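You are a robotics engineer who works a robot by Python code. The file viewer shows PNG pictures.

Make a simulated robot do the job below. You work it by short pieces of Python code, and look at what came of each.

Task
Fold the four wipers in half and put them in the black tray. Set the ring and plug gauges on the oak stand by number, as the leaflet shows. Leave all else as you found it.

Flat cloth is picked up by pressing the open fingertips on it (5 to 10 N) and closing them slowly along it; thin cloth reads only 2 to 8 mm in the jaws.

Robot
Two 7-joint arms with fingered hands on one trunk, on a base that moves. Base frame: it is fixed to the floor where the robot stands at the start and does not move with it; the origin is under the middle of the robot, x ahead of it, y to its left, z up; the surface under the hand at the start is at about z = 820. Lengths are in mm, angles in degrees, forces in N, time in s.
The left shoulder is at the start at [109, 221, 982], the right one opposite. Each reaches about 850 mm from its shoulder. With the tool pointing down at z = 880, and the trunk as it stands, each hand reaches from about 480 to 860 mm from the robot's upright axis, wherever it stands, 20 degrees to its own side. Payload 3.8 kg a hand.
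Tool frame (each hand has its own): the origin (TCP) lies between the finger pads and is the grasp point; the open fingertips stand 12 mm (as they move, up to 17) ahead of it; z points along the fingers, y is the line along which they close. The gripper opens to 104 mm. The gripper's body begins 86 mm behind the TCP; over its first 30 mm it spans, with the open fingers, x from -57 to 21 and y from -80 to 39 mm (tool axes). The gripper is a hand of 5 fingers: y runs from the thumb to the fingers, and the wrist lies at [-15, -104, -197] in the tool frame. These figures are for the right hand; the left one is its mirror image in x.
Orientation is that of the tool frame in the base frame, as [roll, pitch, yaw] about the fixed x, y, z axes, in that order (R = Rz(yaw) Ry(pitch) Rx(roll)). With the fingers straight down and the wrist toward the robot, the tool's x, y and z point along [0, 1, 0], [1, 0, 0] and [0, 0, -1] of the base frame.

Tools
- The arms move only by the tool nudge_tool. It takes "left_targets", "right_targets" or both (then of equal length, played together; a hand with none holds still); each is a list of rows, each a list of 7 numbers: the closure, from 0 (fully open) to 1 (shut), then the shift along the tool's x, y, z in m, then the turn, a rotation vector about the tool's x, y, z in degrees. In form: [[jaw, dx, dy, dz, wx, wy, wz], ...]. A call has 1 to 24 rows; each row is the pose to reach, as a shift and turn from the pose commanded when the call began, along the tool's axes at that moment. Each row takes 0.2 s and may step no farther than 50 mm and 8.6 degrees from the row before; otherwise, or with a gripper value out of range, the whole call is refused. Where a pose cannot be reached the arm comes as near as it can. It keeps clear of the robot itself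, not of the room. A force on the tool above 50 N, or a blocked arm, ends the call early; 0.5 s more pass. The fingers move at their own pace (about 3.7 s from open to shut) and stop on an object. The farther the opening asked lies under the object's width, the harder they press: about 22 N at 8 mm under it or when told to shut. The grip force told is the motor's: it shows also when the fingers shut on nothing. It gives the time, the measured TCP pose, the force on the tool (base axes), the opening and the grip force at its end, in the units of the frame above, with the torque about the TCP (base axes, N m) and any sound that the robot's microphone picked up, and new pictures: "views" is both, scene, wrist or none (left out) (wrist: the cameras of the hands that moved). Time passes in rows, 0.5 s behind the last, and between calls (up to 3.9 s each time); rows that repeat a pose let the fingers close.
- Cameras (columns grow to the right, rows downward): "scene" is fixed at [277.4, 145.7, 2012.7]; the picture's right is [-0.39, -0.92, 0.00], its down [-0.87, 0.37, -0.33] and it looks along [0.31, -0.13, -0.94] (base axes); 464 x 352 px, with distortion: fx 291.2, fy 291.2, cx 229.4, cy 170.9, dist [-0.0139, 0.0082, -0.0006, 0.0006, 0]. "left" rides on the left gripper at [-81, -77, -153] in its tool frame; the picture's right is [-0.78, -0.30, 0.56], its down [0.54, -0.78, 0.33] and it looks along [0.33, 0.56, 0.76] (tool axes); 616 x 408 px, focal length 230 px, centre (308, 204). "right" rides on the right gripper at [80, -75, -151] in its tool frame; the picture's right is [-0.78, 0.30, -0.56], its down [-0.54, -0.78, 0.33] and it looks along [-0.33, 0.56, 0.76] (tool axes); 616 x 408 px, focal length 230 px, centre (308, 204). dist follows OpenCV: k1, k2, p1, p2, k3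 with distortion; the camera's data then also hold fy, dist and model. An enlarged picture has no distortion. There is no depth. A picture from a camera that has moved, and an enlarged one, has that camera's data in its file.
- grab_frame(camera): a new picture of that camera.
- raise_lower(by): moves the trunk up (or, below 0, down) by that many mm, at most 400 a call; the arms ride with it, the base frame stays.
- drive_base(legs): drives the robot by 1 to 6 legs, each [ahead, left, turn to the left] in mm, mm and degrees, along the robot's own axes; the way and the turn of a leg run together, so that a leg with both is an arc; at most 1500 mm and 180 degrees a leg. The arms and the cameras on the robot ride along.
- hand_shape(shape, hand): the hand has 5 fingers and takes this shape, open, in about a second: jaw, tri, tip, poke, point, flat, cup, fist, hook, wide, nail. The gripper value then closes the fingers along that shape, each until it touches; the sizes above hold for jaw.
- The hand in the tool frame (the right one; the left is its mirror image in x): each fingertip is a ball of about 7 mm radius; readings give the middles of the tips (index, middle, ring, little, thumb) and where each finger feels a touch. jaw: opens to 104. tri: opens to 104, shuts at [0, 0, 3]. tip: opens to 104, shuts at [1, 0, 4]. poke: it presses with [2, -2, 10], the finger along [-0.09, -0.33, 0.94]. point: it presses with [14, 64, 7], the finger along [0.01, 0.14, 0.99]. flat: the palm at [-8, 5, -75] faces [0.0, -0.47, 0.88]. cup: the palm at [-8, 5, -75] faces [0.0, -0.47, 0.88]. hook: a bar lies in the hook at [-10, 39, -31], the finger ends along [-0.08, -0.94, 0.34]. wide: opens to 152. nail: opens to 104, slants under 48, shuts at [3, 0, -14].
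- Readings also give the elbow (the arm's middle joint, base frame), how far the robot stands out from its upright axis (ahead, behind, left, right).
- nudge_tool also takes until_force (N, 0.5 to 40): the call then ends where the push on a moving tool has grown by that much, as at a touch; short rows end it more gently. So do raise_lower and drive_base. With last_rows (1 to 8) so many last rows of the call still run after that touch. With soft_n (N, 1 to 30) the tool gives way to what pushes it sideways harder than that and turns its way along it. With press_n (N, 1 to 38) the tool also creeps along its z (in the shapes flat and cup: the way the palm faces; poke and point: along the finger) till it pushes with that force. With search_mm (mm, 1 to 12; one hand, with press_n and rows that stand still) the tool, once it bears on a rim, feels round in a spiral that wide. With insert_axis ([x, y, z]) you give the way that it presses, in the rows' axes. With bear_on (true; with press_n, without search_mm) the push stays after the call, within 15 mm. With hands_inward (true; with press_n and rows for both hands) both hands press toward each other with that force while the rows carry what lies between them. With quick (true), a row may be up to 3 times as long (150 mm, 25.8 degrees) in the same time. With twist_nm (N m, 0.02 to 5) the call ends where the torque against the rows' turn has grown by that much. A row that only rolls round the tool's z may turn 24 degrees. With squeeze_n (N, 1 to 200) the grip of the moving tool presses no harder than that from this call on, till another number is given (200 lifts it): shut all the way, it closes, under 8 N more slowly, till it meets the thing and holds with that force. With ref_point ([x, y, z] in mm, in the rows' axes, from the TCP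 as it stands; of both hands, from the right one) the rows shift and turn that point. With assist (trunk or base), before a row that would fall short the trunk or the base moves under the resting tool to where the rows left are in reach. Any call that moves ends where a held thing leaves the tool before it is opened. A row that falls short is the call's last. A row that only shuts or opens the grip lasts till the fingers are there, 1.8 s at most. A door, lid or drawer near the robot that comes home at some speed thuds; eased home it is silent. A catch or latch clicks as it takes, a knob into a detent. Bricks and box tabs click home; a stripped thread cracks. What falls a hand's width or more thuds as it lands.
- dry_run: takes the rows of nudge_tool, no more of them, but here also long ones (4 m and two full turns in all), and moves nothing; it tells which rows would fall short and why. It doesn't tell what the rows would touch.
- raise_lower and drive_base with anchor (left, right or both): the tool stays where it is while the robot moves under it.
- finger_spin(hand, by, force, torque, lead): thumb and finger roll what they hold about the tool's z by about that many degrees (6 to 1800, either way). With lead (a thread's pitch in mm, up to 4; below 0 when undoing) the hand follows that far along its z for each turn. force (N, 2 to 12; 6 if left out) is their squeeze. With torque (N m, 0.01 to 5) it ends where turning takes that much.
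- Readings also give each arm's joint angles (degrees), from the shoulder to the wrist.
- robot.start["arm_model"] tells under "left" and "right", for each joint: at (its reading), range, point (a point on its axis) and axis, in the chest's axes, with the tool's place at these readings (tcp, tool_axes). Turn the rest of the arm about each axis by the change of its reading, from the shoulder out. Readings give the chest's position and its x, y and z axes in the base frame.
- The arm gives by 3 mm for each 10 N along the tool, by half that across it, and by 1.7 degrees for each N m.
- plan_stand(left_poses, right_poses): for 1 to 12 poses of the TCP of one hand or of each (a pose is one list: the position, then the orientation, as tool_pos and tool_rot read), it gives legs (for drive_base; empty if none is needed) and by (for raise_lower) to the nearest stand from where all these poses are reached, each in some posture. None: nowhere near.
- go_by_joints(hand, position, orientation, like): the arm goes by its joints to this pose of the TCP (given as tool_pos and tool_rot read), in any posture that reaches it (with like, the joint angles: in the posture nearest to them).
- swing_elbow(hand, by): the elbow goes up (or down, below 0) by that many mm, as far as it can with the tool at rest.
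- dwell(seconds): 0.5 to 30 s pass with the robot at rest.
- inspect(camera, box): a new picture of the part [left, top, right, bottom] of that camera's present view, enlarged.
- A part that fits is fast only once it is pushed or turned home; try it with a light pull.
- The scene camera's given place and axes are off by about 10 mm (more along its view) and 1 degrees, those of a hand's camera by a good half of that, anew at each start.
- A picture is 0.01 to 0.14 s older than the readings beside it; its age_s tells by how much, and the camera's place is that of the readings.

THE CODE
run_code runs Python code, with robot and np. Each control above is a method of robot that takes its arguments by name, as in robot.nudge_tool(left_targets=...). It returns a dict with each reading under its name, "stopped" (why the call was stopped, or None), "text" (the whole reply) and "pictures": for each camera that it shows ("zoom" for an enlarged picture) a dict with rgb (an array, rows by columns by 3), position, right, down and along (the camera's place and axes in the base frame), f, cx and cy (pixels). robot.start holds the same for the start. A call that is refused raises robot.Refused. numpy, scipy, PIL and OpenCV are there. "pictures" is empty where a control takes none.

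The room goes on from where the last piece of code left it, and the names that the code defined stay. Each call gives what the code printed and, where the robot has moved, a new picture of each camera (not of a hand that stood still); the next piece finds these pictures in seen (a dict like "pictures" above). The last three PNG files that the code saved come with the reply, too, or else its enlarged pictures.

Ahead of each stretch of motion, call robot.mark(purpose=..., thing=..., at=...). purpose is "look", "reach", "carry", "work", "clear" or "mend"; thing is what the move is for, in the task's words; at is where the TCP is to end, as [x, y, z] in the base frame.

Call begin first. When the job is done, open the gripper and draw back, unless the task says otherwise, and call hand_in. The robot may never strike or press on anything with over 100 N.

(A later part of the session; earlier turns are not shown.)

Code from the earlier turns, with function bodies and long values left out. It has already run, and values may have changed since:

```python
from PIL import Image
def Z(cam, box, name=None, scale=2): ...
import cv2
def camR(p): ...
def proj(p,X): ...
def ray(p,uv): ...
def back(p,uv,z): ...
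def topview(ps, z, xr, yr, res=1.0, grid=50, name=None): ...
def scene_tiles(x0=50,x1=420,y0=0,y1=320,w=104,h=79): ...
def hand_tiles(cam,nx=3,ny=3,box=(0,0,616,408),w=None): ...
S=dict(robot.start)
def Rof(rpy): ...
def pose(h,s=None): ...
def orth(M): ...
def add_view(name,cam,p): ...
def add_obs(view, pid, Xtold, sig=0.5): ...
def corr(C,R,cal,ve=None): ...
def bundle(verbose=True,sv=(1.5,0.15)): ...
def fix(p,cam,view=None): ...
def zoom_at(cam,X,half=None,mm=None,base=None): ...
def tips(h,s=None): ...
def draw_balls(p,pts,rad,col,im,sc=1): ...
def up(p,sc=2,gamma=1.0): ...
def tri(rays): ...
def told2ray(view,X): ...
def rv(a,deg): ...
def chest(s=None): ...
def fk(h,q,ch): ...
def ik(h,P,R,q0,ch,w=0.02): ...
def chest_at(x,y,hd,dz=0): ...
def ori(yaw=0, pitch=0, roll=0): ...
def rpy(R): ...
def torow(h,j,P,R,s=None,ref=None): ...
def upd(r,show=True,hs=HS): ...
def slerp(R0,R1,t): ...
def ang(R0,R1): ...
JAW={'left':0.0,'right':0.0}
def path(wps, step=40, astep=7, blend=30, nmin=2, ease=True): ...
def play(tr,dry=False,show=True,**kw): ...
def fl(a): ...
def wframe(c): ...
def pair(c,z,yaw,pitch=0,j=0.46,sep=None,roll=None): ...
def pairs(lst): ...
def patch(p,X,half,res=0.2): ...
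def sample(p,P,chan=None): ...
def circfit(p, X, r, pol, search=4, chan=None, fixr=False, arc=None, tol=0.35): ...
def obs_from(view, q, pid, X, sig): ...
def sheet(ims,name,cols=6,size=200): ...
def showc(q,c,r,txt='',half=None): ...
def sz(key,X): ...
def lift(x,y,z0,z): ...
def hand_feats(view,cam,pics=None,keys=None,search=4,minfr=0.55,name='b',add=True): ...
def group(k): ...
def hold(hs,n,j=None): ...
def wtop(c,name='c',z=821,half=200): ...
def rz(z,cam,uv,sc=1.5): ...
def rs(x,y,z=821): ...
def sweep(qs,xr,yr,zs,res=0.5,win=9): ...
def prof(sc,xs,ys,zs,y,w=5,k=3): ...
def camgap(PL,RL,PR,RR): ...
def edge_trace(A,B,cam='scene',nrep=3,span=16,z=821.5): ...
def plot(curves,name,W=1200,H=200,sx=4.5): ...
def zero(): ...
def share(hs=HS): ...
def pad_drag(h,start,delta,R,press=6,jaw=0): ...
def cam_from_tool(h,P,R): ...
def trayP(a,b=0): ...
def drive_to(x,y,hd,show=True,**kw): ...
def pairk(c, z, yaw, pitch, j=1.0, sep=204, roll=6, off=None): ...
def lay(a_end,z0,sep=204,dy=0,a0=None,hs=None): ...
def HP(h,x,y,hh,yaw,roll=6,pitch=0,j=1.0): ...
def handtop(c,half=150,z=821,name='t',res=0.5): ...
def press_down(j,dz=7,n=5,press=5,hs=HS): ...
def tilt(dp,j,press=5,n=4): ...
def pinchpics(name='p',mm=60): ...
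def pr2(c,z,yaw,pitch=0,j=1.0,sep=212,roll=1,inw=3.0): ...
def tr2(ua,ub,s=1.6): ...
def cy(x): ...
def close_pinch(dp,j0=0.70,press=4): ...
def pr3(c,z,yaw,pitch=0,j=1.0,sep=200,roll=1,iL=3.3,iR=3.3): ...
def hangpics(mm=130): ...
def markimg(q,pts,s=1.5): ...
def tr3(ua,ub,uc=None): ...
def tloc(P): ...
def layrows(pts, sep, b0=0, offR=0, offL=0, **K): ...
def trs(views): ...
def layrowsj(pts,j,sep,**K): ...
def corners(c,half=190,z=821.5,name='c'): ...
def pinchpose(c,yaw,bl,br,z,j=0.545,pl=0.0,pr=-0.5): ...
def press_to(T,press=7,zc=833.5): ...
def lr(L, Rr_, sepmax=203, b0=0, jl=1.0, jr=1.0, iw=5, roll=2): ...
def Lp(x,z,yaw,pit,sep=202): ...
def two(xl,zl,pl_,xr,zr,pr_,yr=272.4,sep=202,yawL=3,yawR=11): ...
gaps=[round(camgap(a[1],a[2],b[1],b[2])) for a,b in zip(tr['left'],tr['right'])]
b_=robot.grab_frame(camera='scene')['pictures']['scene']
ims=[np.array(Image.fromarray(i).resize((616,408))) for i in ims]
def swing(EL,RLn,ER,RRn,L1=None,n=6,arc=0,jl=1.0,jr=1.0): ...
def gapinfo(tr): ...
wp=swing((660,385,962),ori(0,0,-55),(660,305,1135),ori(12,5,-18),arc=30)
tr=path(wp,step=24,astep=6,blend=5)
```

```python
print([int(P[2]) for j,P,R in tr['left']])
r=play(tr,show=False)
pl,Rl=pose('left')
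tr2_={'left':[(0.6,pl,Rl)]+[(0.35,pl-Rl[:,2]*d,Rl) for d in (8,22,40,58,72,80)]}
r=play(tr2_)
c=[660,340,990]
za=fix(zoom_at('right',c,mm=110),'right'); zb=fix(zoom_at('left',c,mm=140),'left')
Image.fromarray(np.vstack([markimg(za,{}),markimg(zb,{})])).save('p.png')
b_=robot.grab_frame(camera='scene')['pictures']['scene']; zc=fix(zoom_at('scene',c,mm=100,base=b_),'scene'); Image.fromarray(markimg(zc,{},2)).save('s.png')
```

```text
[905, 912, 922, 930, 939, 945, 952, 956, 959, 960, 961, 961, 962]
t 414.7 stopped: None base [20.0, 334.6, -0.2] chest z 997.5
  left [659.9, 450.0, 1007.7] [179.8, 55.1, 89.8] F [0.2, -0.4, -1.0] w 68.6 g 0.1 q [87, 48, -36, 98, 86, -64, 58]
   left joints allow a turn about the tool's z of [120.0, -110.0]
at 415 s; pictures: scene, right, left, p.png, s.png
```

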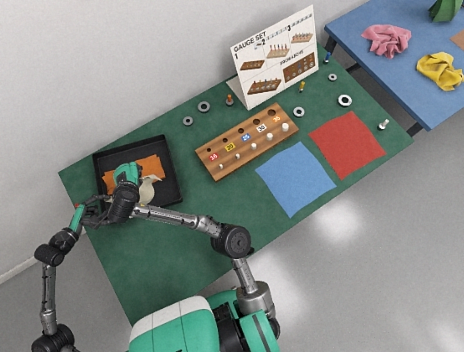

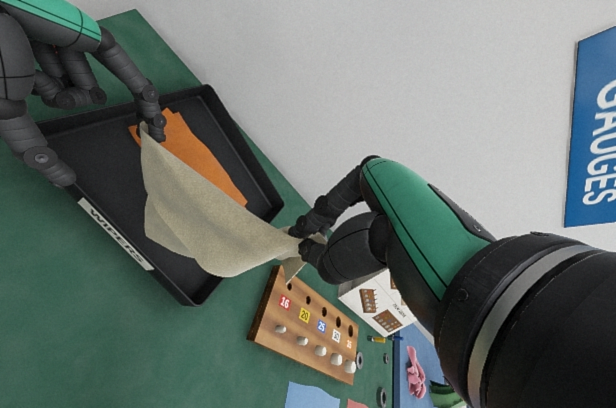

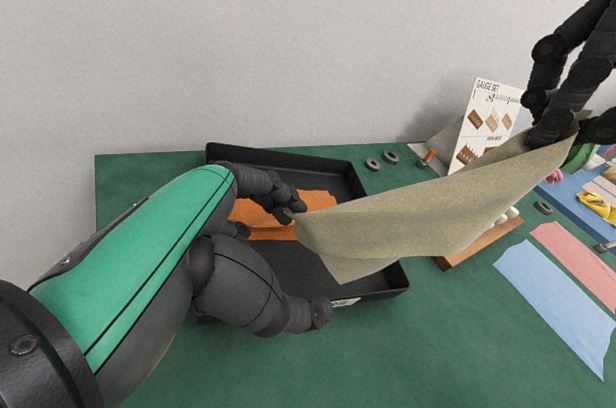

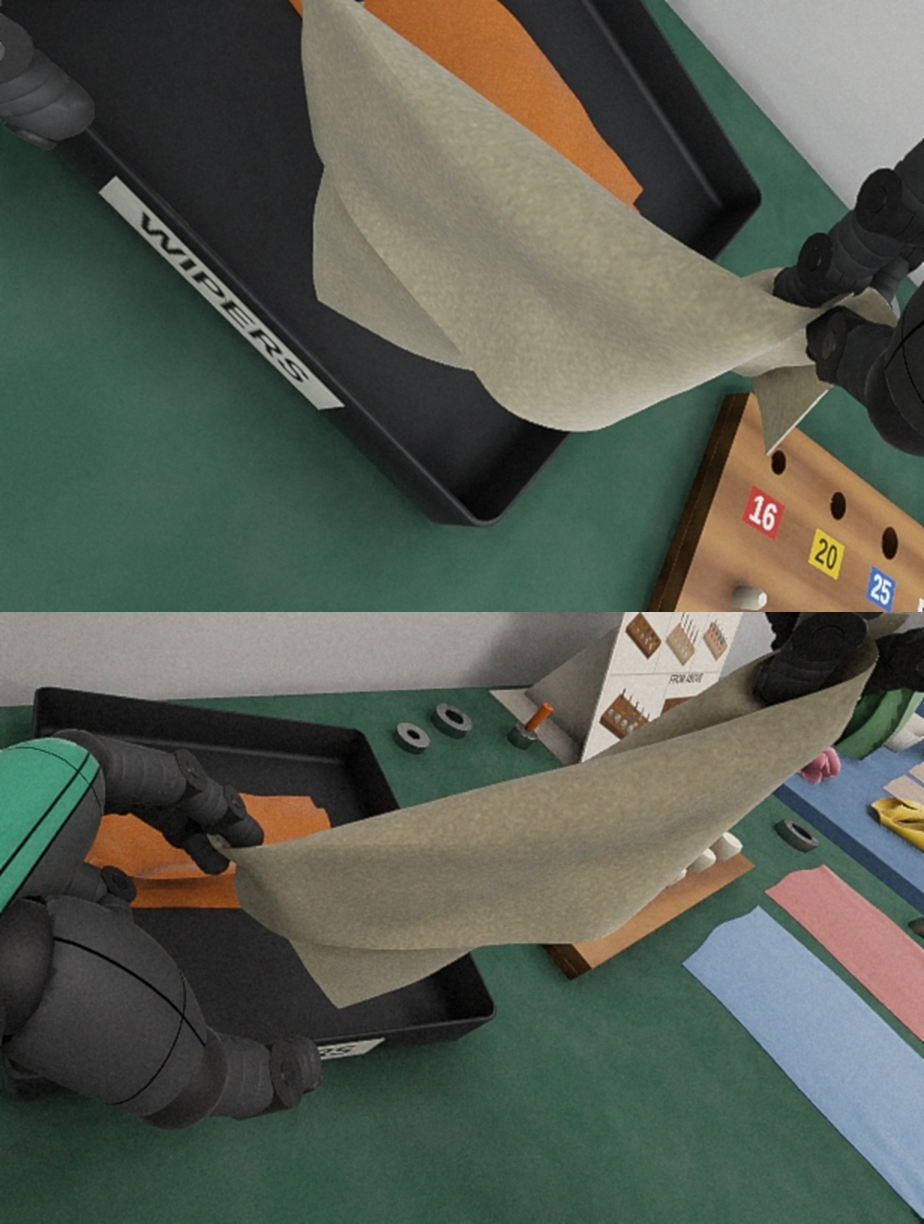

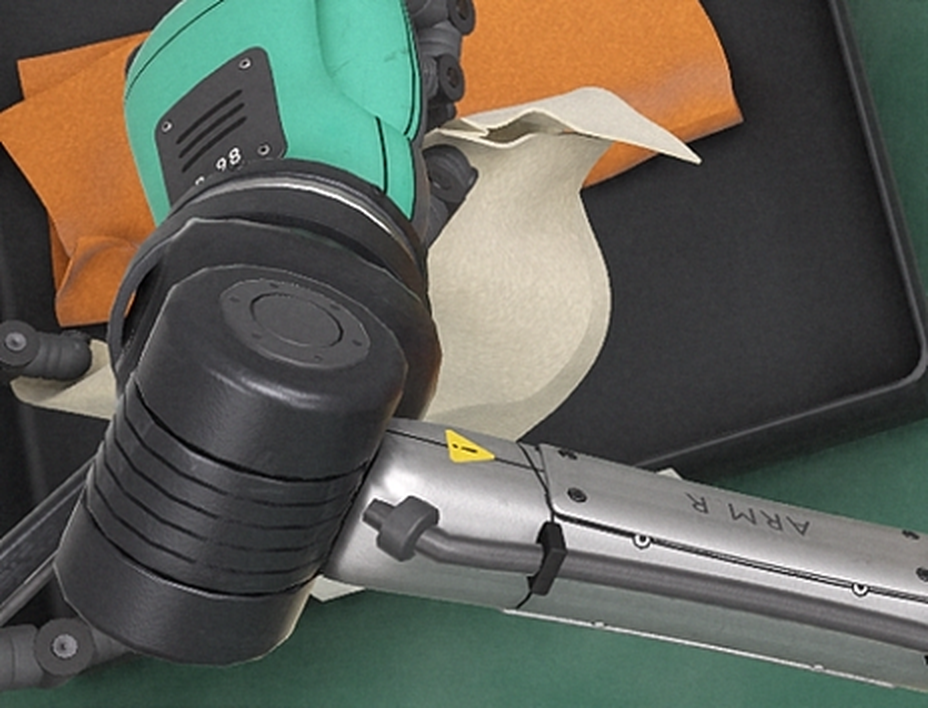

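```python
pl,Rl=pose('left')
r=play({'left':[(0.35,pl+np.array([0.35,0.9,-0.25])*d,Rl) for d in (4,10,17,24,30,34)]},until_force=4)
print(S['right_contact_force'],S['right_fingertips'],S['right_grasp_force'])
def look3(c,mr=110,ml=140,ms=100):
    global za,zb,zc,b_
    za=fix(zoom_at('right',c,mm=mr),'right'); zb=fix(zoom_at('left',c,mm=ml),'left')
    Image.fromarray(np.vstack([markimg(za,{}),markimg(zb,{})])).save('p.png')
    b_=robot.grab_frame(camera='scene')['pictures']['scene']; zc=fix(zoom_at('scene',c,mm=ms,base=b_),'scene'); Image.fromarray(markimg(zc,{},2)).save('s.png')
look3([660,330,980])
```

```text
t 416.8 stopped: None base [20.0, 334.6, -0.2] chest z 997.5
  left [672.0, 480.2, 998.4] [180.0, 55.1, 89.8] F [0.3, -0.2, -0.9] w 68.6 g 0.0 q [85, 50, -35, 94, 89, -64, 52]
   left joints allow a turn about the tool's z of [110.0, -110.0]
[0.2, 0.4, -0.1] [[9.2, -1.0, 3.2], [-8.8, 10.1, -0.5], [-25.0, -3.4, -65.9], [-37.5, -5.4, -70.5], [-2.3, -6.3, 0.4]] 22.2
at 419 s; pictures: scene, left, p.png, s.png
```

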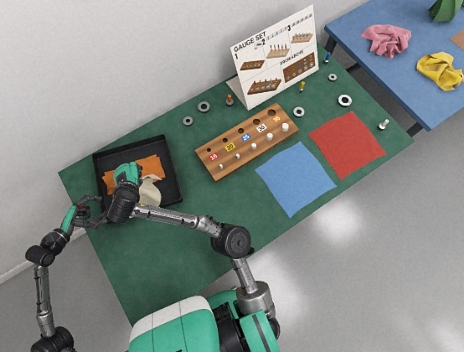

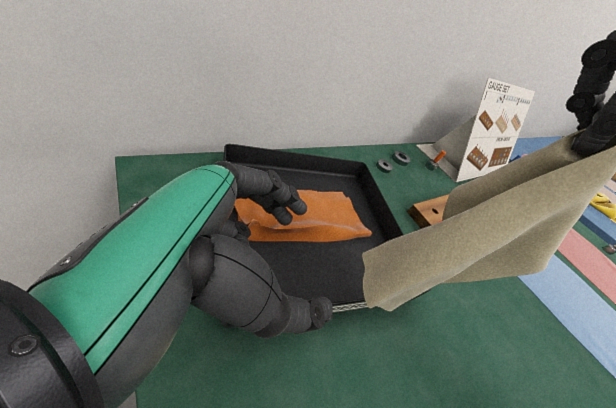

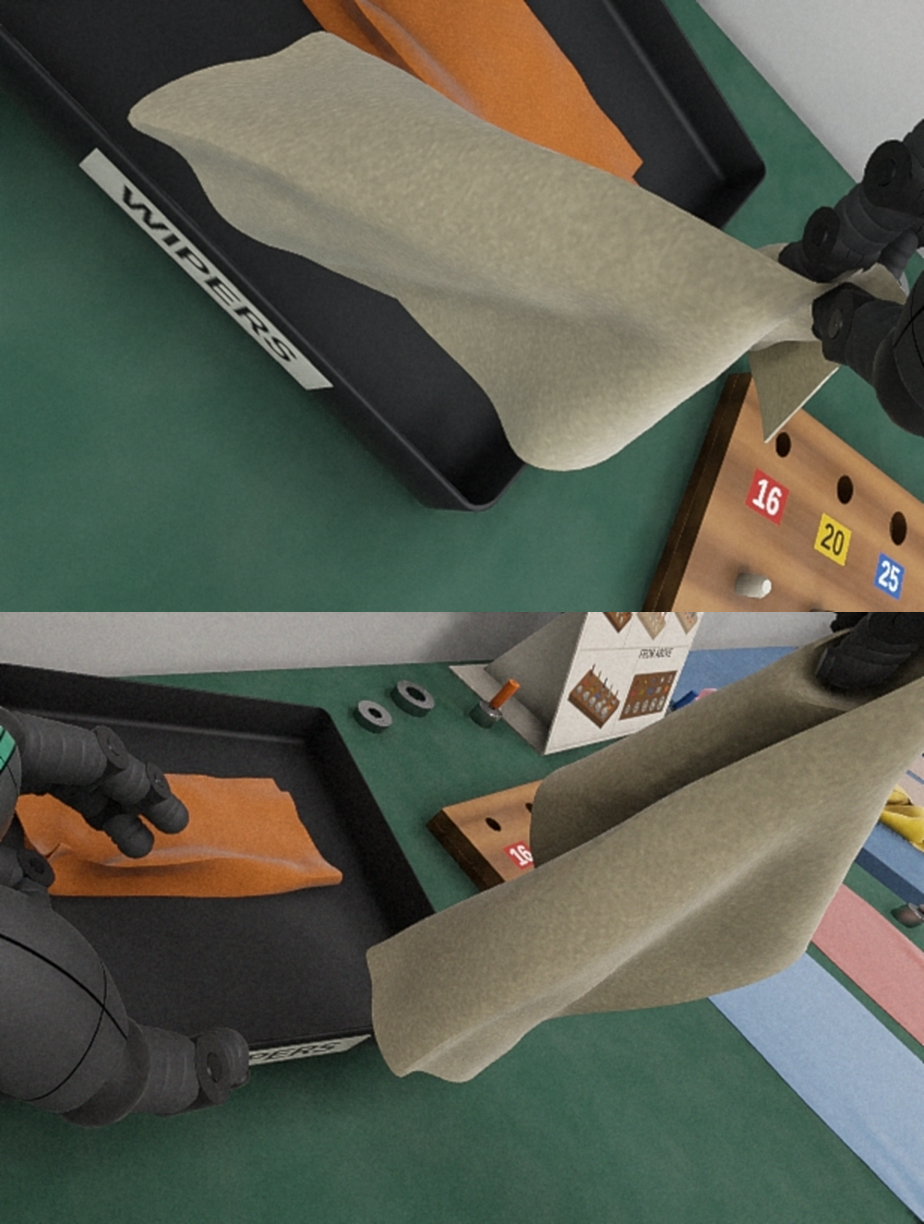

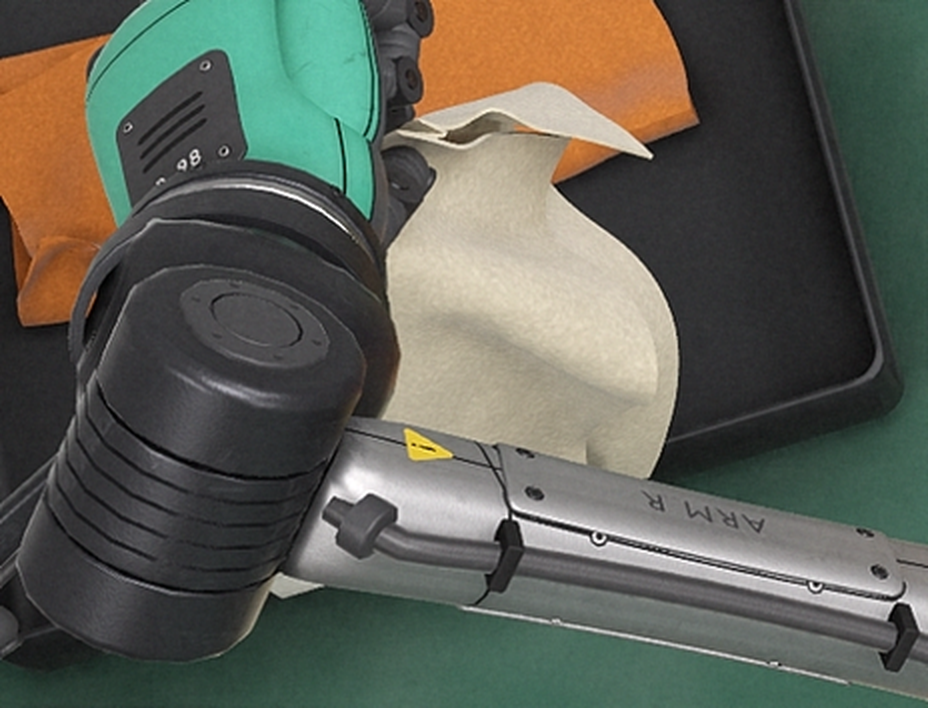

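```python
for nm,ua,ub in [('near',(130,116),(402,464)),('far',(322,32),(368,338)),('mid',(220,63),(373,410)),('n2',(185,158),(420,459)),('n3',(235,225),(465,470))]:
    X,e=tr3(ua,ub); print(nm,X.round(1),np.round(e,1))
z1=fix(Z('left',[335,225,470,330]),'left'); z2=fix(zoom_at('right',[635,350,935],mm=60),'right'); Image.fromarray(np.vstack([markimg(z2,{}),markimg(z1,{})])).save('p.png')
```

```text
near [ 615.   434.5 1013.4] [8. 8.]
far [ 654.3  428.6 1022.9] [13.7 13.7]
mid [ 633.6  435.4 1016.5] [11.9 11.9]
n2 [ 616.6  420.8 1007.1] [9.6 9.6]
n3 [ 611.9  401.5 1003.3] [11.5 11.5]
at 423 s; pictures: p.png
```

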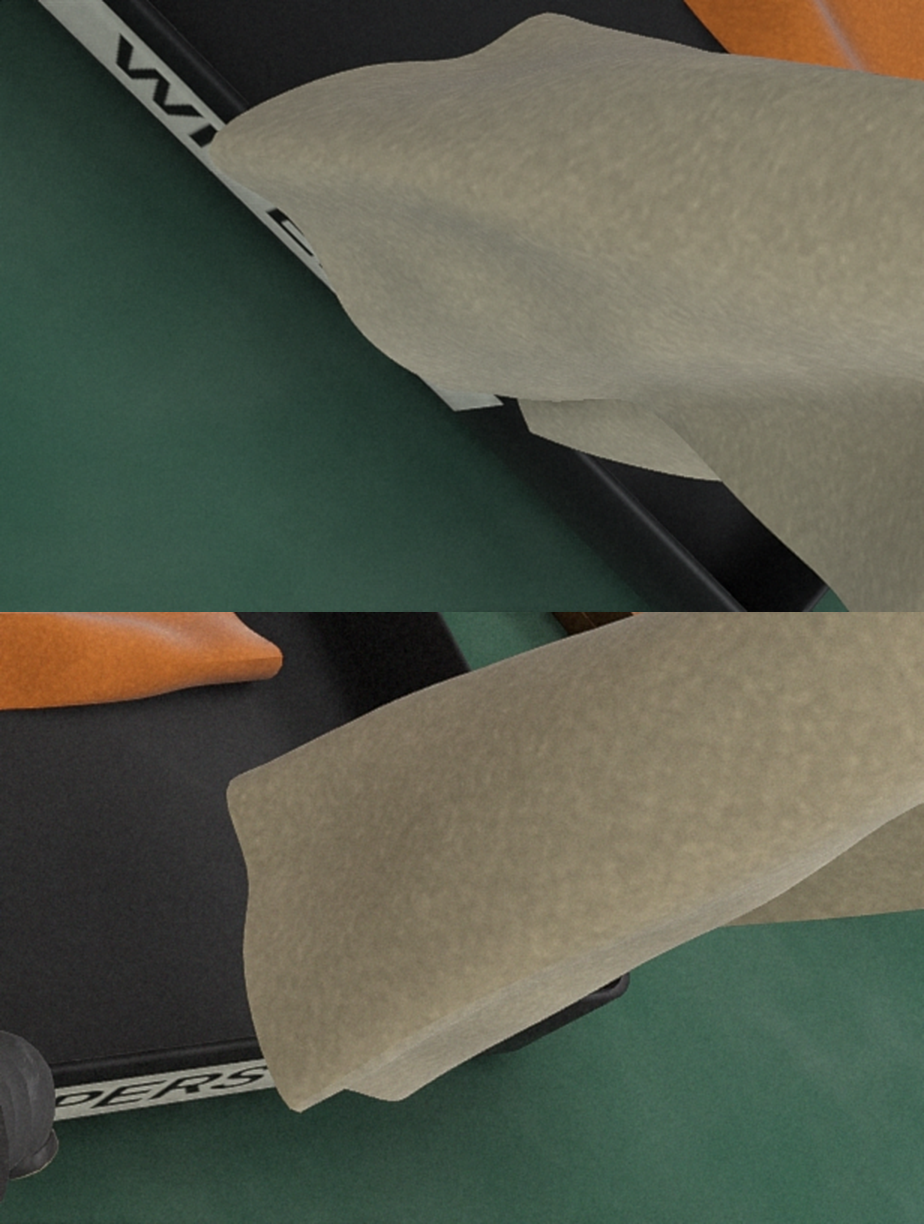

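```python
za=fix(zoom_at('right',[635,350,935],mm=65),'right'); zb=fix(Z('left',[335,220,485,330]),'left')
Image.fromarray(np.vstack([markimg(za,{}),markimg(zb,{})])).save('p.png')
b_=robot.grab_frame(camera='scene')['pictures']['scene']; zc=fix(zoom_at('scene',[640,320,960],mm=100,base=b_),'scene'); Image.fromarray(markimg(zc,{},2)).save('s.png')
```

```text
at 423 s; pictures: p.png, s.png
```

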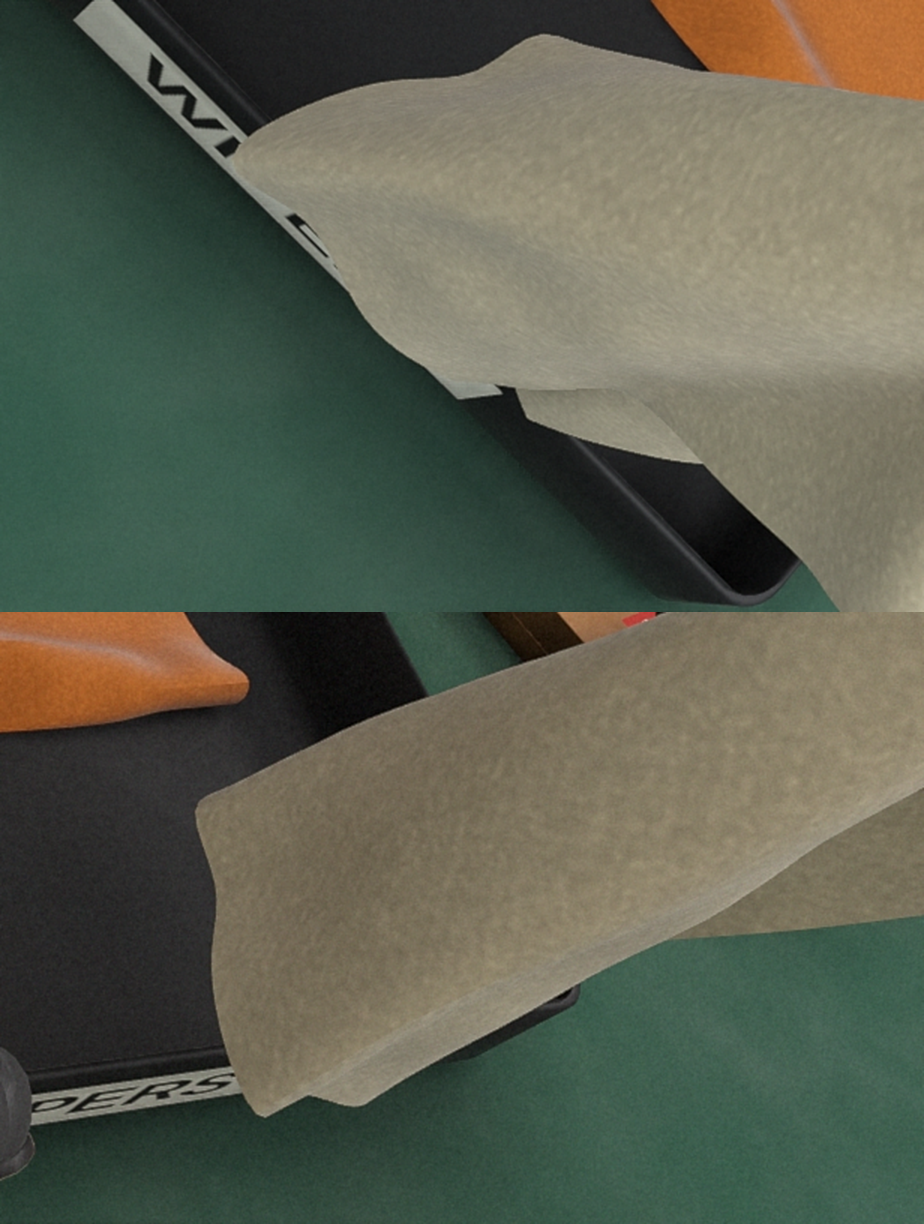

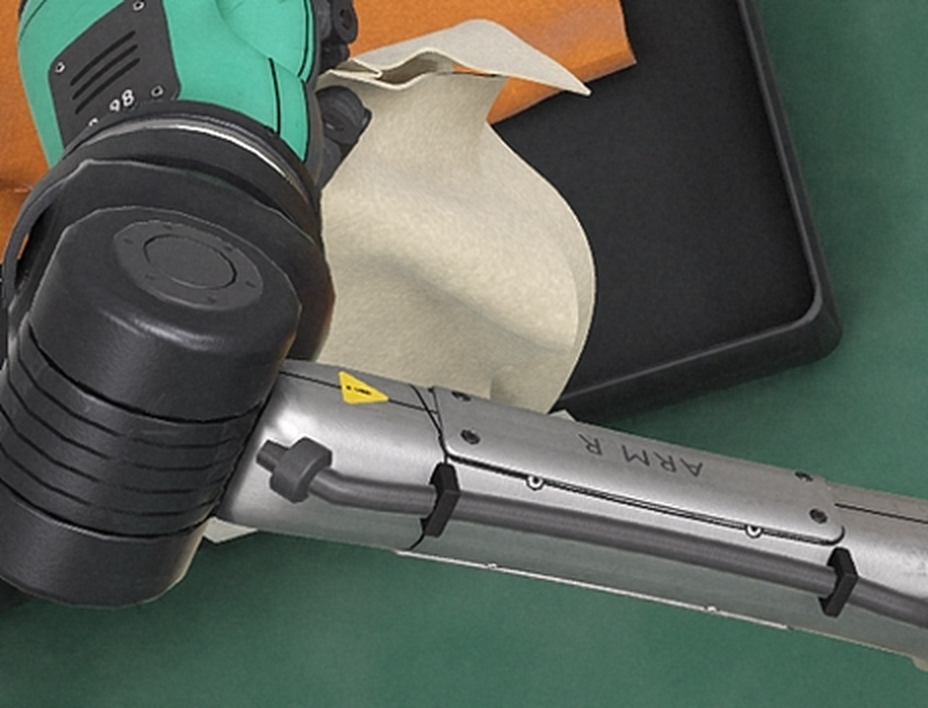

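```python
for nm,ua,ub in [('near',(233,163),(264,503)),('far',(545,34),(197,195)),('mid',(460,75),(216,285)),('mid2',(350,88),(214,385)),('n2',(310,215),(312,484)),('n3',(385,340),(360,494))]:
    X,e=tr3(ua,ub); print(nm,X.round(1),np.round(e,1))
X,e=trs([(za,(233,163),1.5),(zb,(264,503),1.5),(zc,(212,541),2)]); print(X,e)
print(pose('right')[0])
```

```text
near [624.8 399.5 942.1] [1.3 1.3]
far [683.3 383.4 942.3] [1.5 1.5]
mid [664.9 387.3 940.4] [1.6 1.6]
mid2 [647.2 398.3 941.6] [2.4 2.4]
n2 [626.9 383.6 937.2] [2.1 2.1]
n3 [625.4 351.4 909.9] [1.7 1.7]
[620.6 406.2 953.1] [6.915493124008203, 2.4062720502543486, 6.426827938251826]
[ 660.5  305.  1134.9]
at 423 s; pictures: none, as the robot has not moved
```

```python
n_=np.array([0.861,-0.452,-0.231]); z_=-np.array([0.506,0.790,0.339]); z_/=np.linalg.norm(z_); n_-=z_*(n_@z_); n_/=np.linalg.norm(n_)
Rg=np.column_stack([np.cross(n_,z_),n_,z_]); G=np.array([649,370.8,959.])
robot.mark(purpose='mend',thing='cream wiper',at=[round(a) for a in G])
tr=path({'left':[(0.33,G-z_*62,Rg),(0.33,G-z_*4,Rg)]},step=22,astep=6,blend=18)
tr['left']=[(0.33,P,R) for j,P,R in tr['left']]
print(len(tr['left']),[round(camgap(b[1],b[2],*pose('right'))) for b in tr['left']])
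play(tr,dry=True)
```

```text
11 [151, 155, 163, 171, 180, 191, 200, 192, 182, 176, 173]
['every row is in reach']
at 423 s; pictures: scene
```

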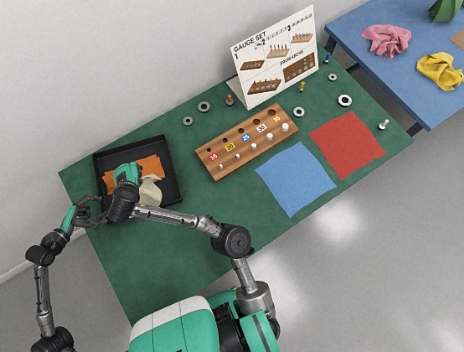

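```python
r=play(tr)
p,R=pose('left'); look3(p,mr=65,ml=70,ms=60); print(tips('left')[[0,1,4]].round(1).tolist())
```

```text
t 425.4 stopped: None base [20.0, 334.6, -0.2] chest z 996.0
  left [651.3, 374.6, 959.9] [-146.6, 65.6, 93.2] F [0.2, -0.1, -0.8] w 70.5 g 0.0 q [88, 29, -38, 71, 108, -77, 37]
   left joints allow a turn about the tool's z of [80.0, -80.0]
[[686.0, 348.3, 956.9], [685.5, 356.0, 940.5], [613.3, 391.3, 967.8]]
at 427 s; pictures: scene, left, p.png, s.png
```

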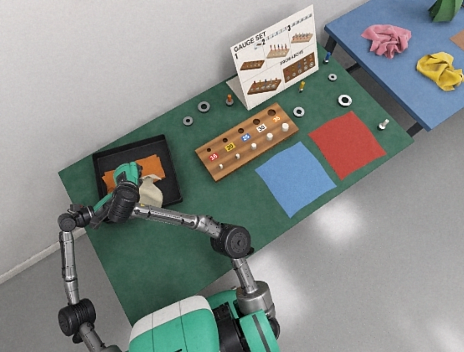

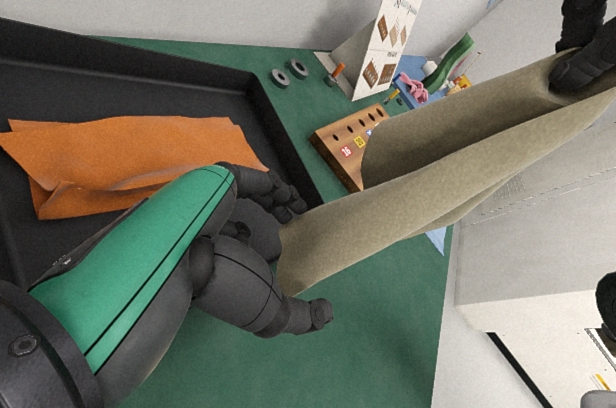

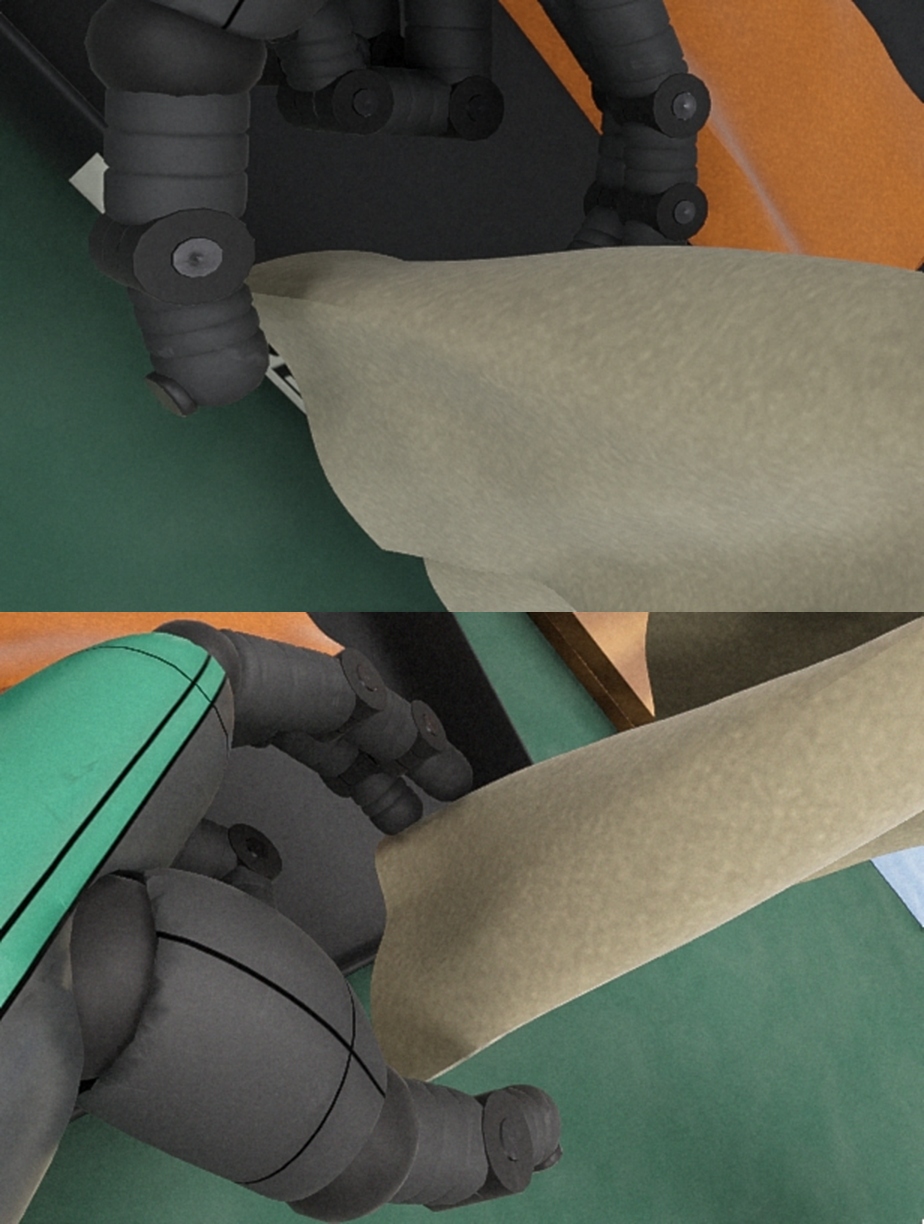

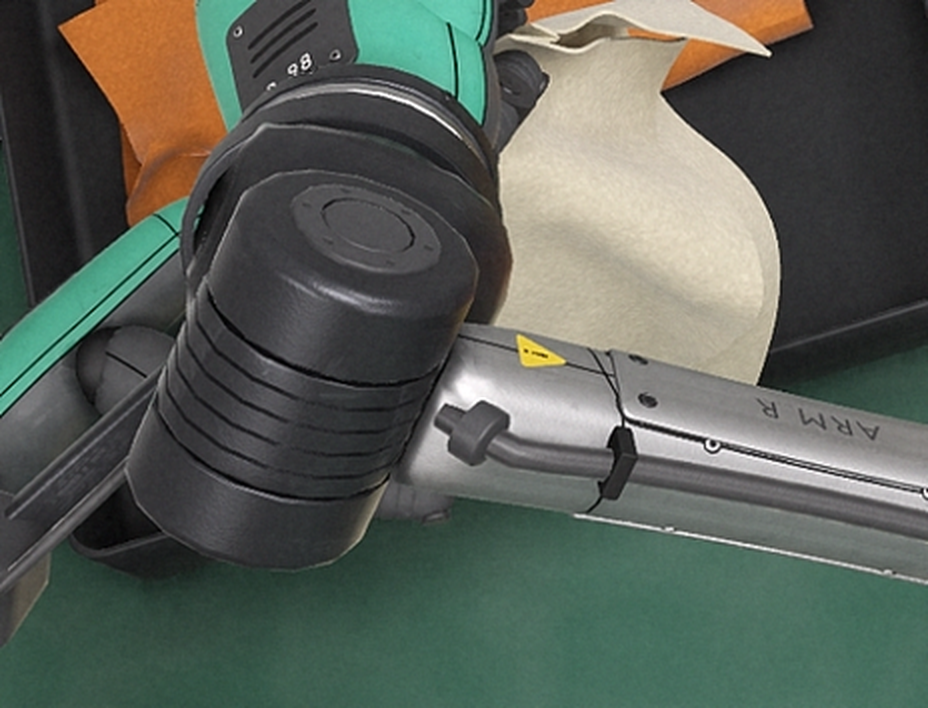

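```python
p,R=pose('left'); za=fix(zoom_at('right',p,mm=65),'right'); zb=fix(zoom_at('left',p,mm=70),'left')
tp=tips('left'); pts={'i':tp[0],'m':tp[1],'t':tp[4],'G':p+R[:,2]*3}
ia=markimg(za,pts); ib=markimg(zb,pts)
for k,ub in enumerate([(376,238),(386,310),(372,385),(410,473)]):
    d=ray(zb,np.array(ub)/1.5)
    for t in np.arange(150,215,5):
        X=zb['position']+d*t; u=proj(za,X)*1.5; cv2.circle(ia,(int(u[0]),int(u[1])),2,(255,0,0),-1)
        if t%20==0: cv2.putText(ia,'%d:%d'%(k,t),(int(u[0])+3,int(u[1])-3),0,0.4,(255,255,0),1)
Image.fromarray(np.vstack([ia,ib])).save('p.png')
```

```text
at 427 s; pictures: p.png
```

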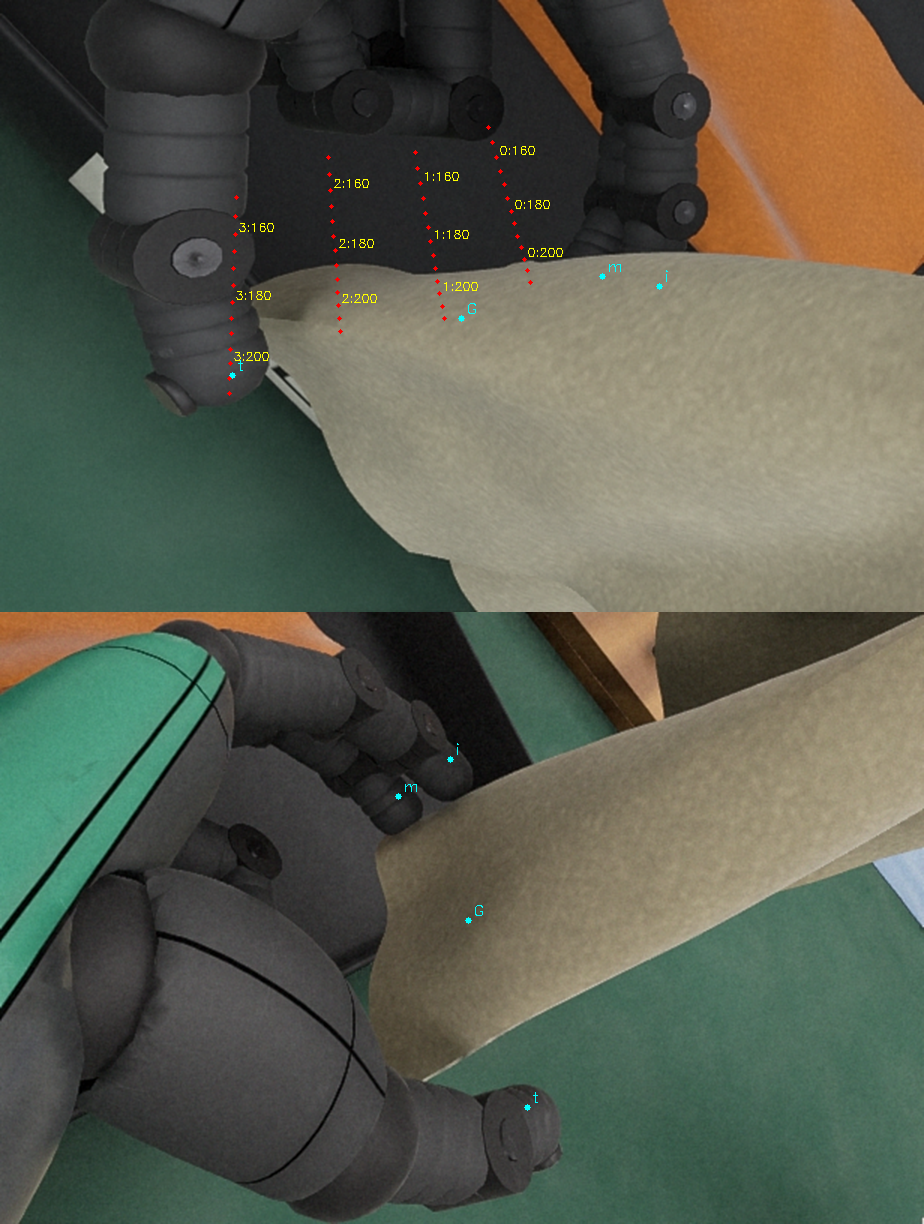

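```python
for ub,ts in [((376,238),(203,210,217)),((386,310),(196,203)),((372,385),(186,)),((410,473),(178,184))]:
    d=ray(zb,np.array(ub)/1.5)
    for t in ts:
        X=zb['position']+d*t; print(ub,t,X.round(1),(R.T@(X-p)).round(1))
print(S['left_fingertips'],{k:v for k,v in S.items() if 'touch' in k})
```

```text
(376, 238) 203 [675.9 368.9 937.5] [17.5 28.9 -0.3]
(376, 238) 210 [676.3 364.8 931.9] [20.9 32.4  4.7]
(376, 238) 217 [676.7 360.6 926.3] [24.3 35.9  9.7]
(386, 310) 196 [659.1 378.4 939. ] [20.4  9.7  0.2]
(386, 310) 203 [658.9 374.5 933.3] [24.  12.7  5.4]
(372, 385) 186 [646.7 393.8 941.9] [24.4 -8.6 -6.7]
(410, 473) 178 [628.1 401.4 950.1] [ 20.5 -29.9  -6. ]
(410, 473) 184 [626.9 398.4 945. ] [ 23.9 -28.5  -1.3]
[[-8.9, 42.5, 4.2], [9.2, 42.3, 4.0], [24.7, -6.7, -54.7], [36.7, -7.9, -62.3], [0.6, -42.1, 3.4]] {}
at 427 s; pictures: none, as the robot has not moved
```

```python
r=upd(robot.nudge_tool(left_targets=[[0.12,0,0.002,0,0,0,0],[0.12,0,0.004,0,0,0,0]]+[[0.12,0,0.004,0,0,0,0]]*4),True,['left']); JAW['left']=0.12
```

```text
t 427.8 stopped: None base [20.0, 334.6, -0.2] chest z 996.0
  left [654.0, 372.7, 959.6] [-146.6, 65.6, 93.1] F [-0.3, -0.5, -1.0] w 92.6 g 0.0 q [88, 29, -38, 70, 108, -77, 37]
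   left_mean force [-0.29, -0.47, -0.86]
   right_mean force [0.25, 0.65, 0.34]
   left joints allow a turn about the tool's z of [70.0, -80.0]
at 428 s; pictures: scene, left
```

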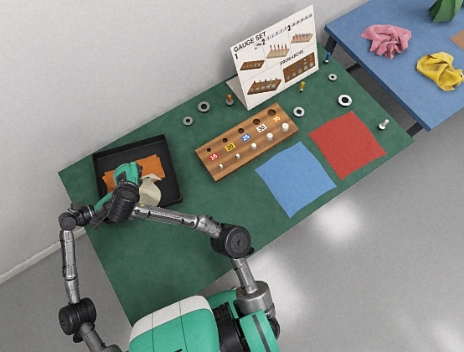

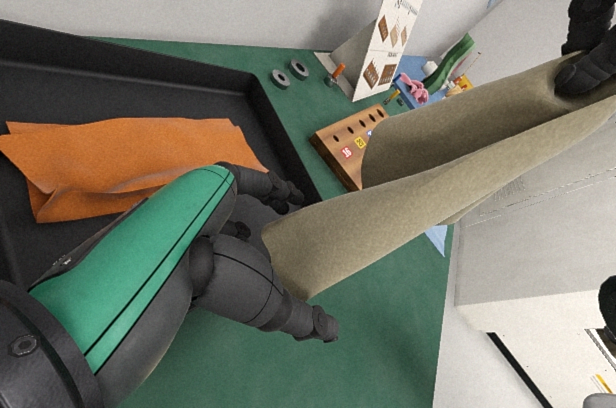

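```python
p,R=pose('left'); za=fix(zoom_at('right',p,mm=70),'right'); zb=fix(zoom_at('left',p,mm=75),'left')
tp=tips('left'); pts={'i':tp[0],'m':tp[1],'t':tp[4],'G':p+R[:,2]*3}
Image.fromarray(np.vstack([markimg(za,pts),markimg(zb,pts)])).save('p.png')
```

```text
at 429 s; pictures: p.png
```

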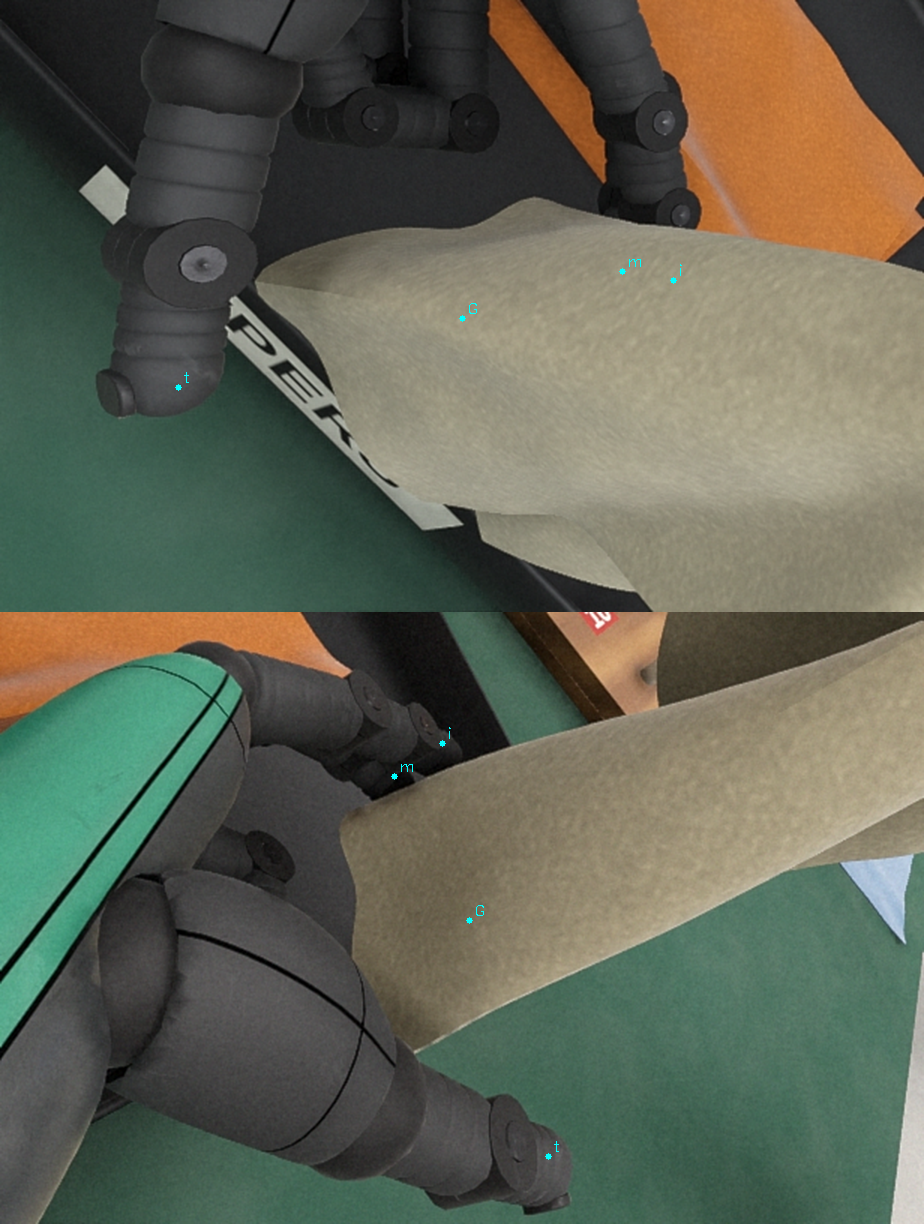

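```python
for nm,ua,ub in [('N',(257,281),(402,446)),('F',(533,198),(341,212)),('mid',(465,227),(356,295))]:
    X,e=tr3(ua,ub); print(nm,X.round(1),(R.T@(X-p)).round(1),np.round(e,1))
```

```text
N [634.5 400.8 949.1] [ 21.6 -27.2  -8.7] [1. 1.]
F [690.1 379.8 945.7] [ 14.8  31.  -19.2] [0. 0.]
mid [671.7 385.5 944.1] [ 19.   12.9 -13.8] [2.3 2.3]
at 429 s; pictures: none, as the robot has not moved
```

```python
rows=[[0.15,-0.003,0.001,-0.001,3,0,0],[0.2,-0.005,0.002,-0.002,5,0,0],[1.0,-0.005,0.002,-0.002,5,0,0]]+[[1.0,-0.005,0.002,-0.002,5,0,0]]*10
r=upd(robot.nudge_tool(left_targets=rows),True,['left']); JAW['left']=1.0; print(S['left_fingertips'])
p,R=pose('left'); look3(p,mr=75,ml=75,ms=60)
```

```text
t 435.2 stopped: None base [20.0, 334.6, -0.2] chest z 996.1
  left [657.3, 371.0, 964.4] [-141.3, 65.8, 93.6] F [-0.3, -0.1, -1.1] w 0.0 g 21.9 q [92, 25, -39, 61, 110, -83, 33]
   left_mean force [-0.19, -0.16, -1.03]
   right_mean force [0.14, 0.68, 0.25]
   left joints allow a turn about the tool's z of [60.0, -60.0]
[[-12.7, 1.5, 4.4], [8.4, 0.8, 4.7], [25.5, -3.2, -64.7], [36.6, -6.1, -70.7], [-2.0, -8.0, 4.5]]
at 435 s; pictures: scene, left, p.png, s.png
```

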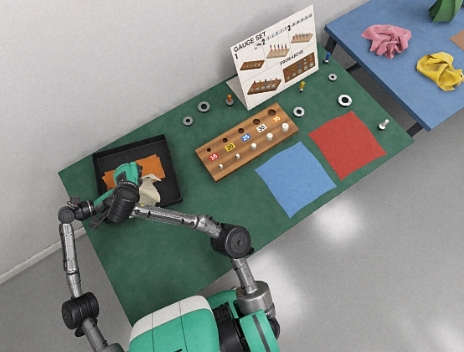

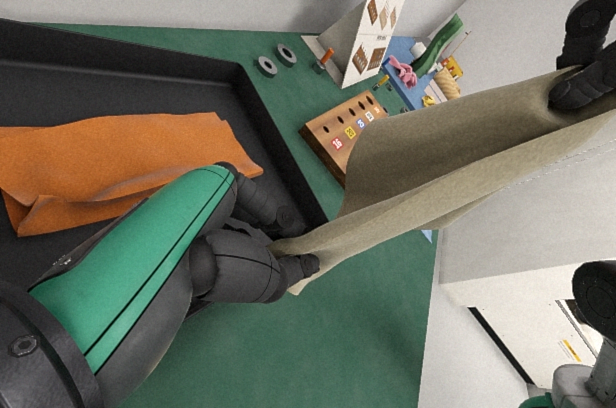

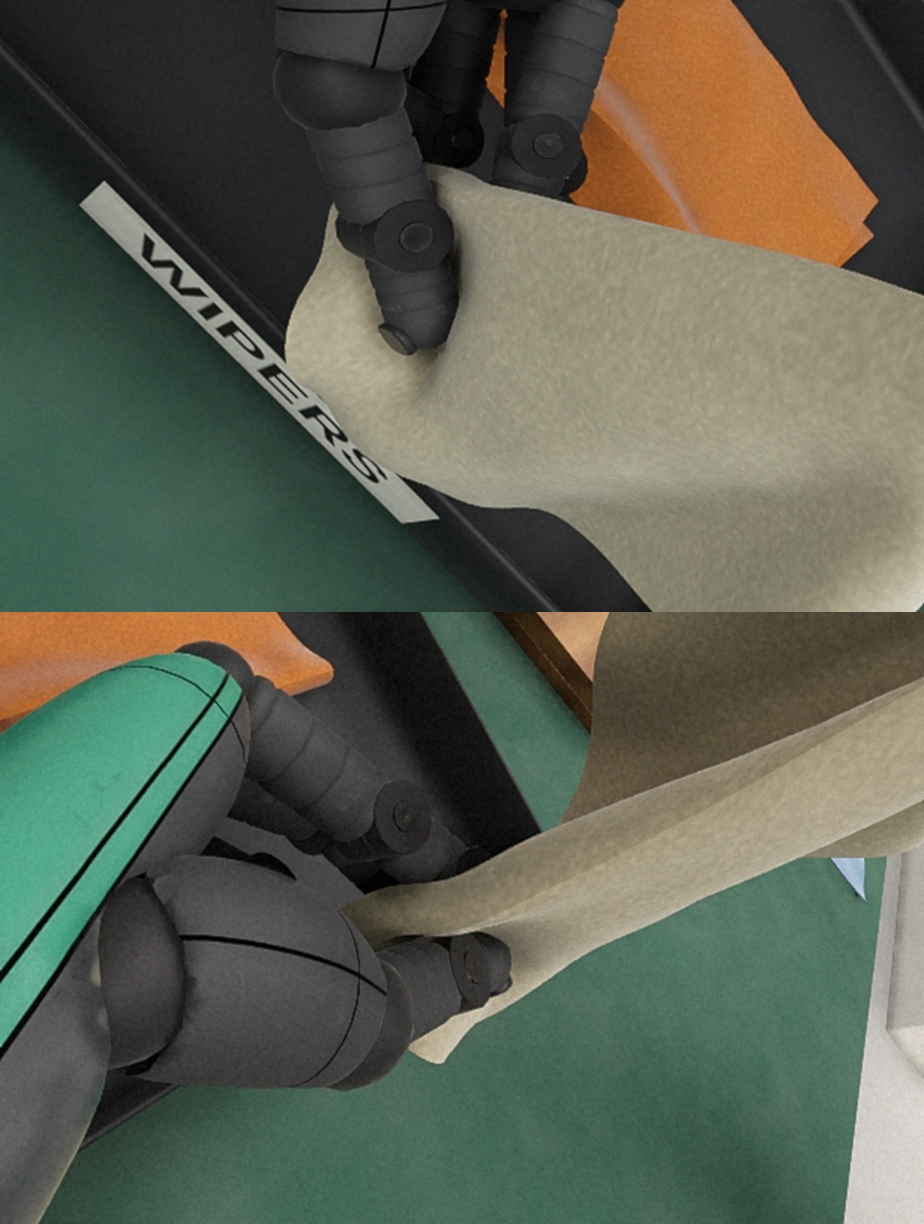

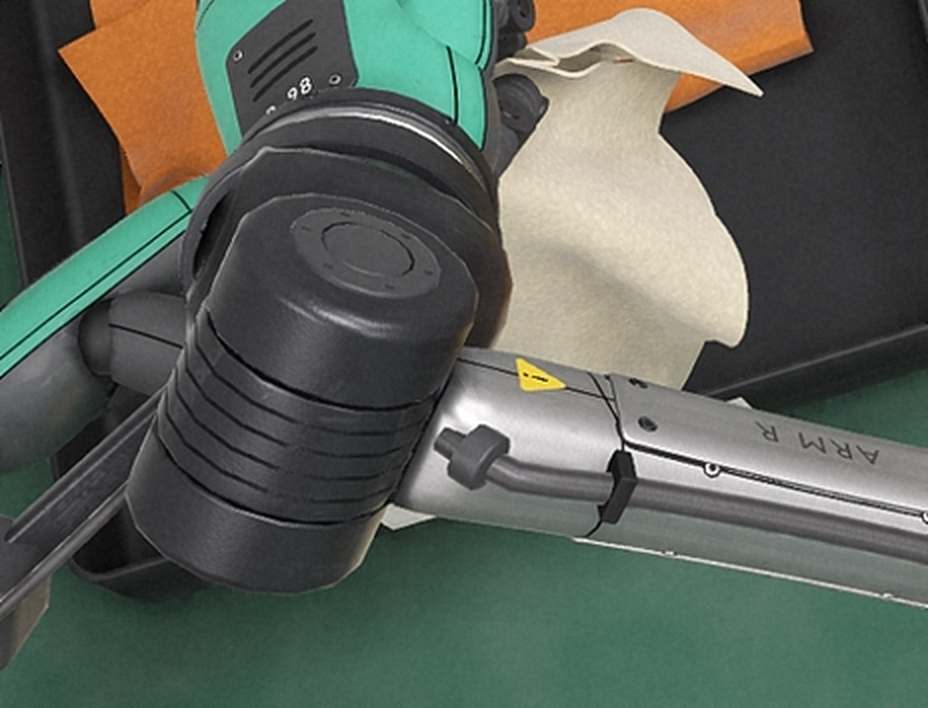

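```python
E=lr((-205,975,0),(-205,990,0),sepmax=198,b0=2,iw=5,roll=3)
wp=swing(E['left'][1],E['left'][2],E['right'][1],E['right'][2],arc=10)
tr=path(wp,step=24,astep=6.5,blend=5); gapinfo(tr)
robot.mark(purpose='carry',thing='cream wiper',at=[round(a) for a in E['right'][1]])
play(tr,dry=True)
r=play(tr); print(S['right_fingertips'],S['left_fingertips'])
```

```text
13 gap [177, 166, 151, 136, 122, 108, 94, 80, 66, 52, 39, 30, 26]
['every row is in reach']
t 438.4 stopped: None base [20.0, 334.6, -0.2] chest z 996.4
  left [612.8, 484.2, 975.2] [179.9, 2.8, 79.7] F [0.0, -3.2, -0.7] w 0.0 g 21.8 q [108, 46, -55, 103, 71, -94, 41]
  right [593.5, 288.1, 989.7] [-180.0, -2.8, 89.8] F [0.1, 4.1, 0.2] w 4.9 g 22.3 q [120, 30, -67, 100, 69, -100, 65]
   left joints allow a turn about the tool's z of [110.0, -120.0]
   right joints allow a turn about the tool's z of [100.0, -130.0]
[[9.7, -0.6, 3.6], [-8.8, 10.1, -0.5], [-25.0, -3.4, -65.9], [-37.5, -5.4, -70.5], [-2.3, -6.3, 0.4]] [[-12.7, 1.5, 4.4], [9.1, 1.0, 5.2], [25.5, -3.2, -64.7], [36.6, -6.1, -70.7], [-2.0, -8.0, 4.5]]
at 439 s; pictures: scene, right, left
```

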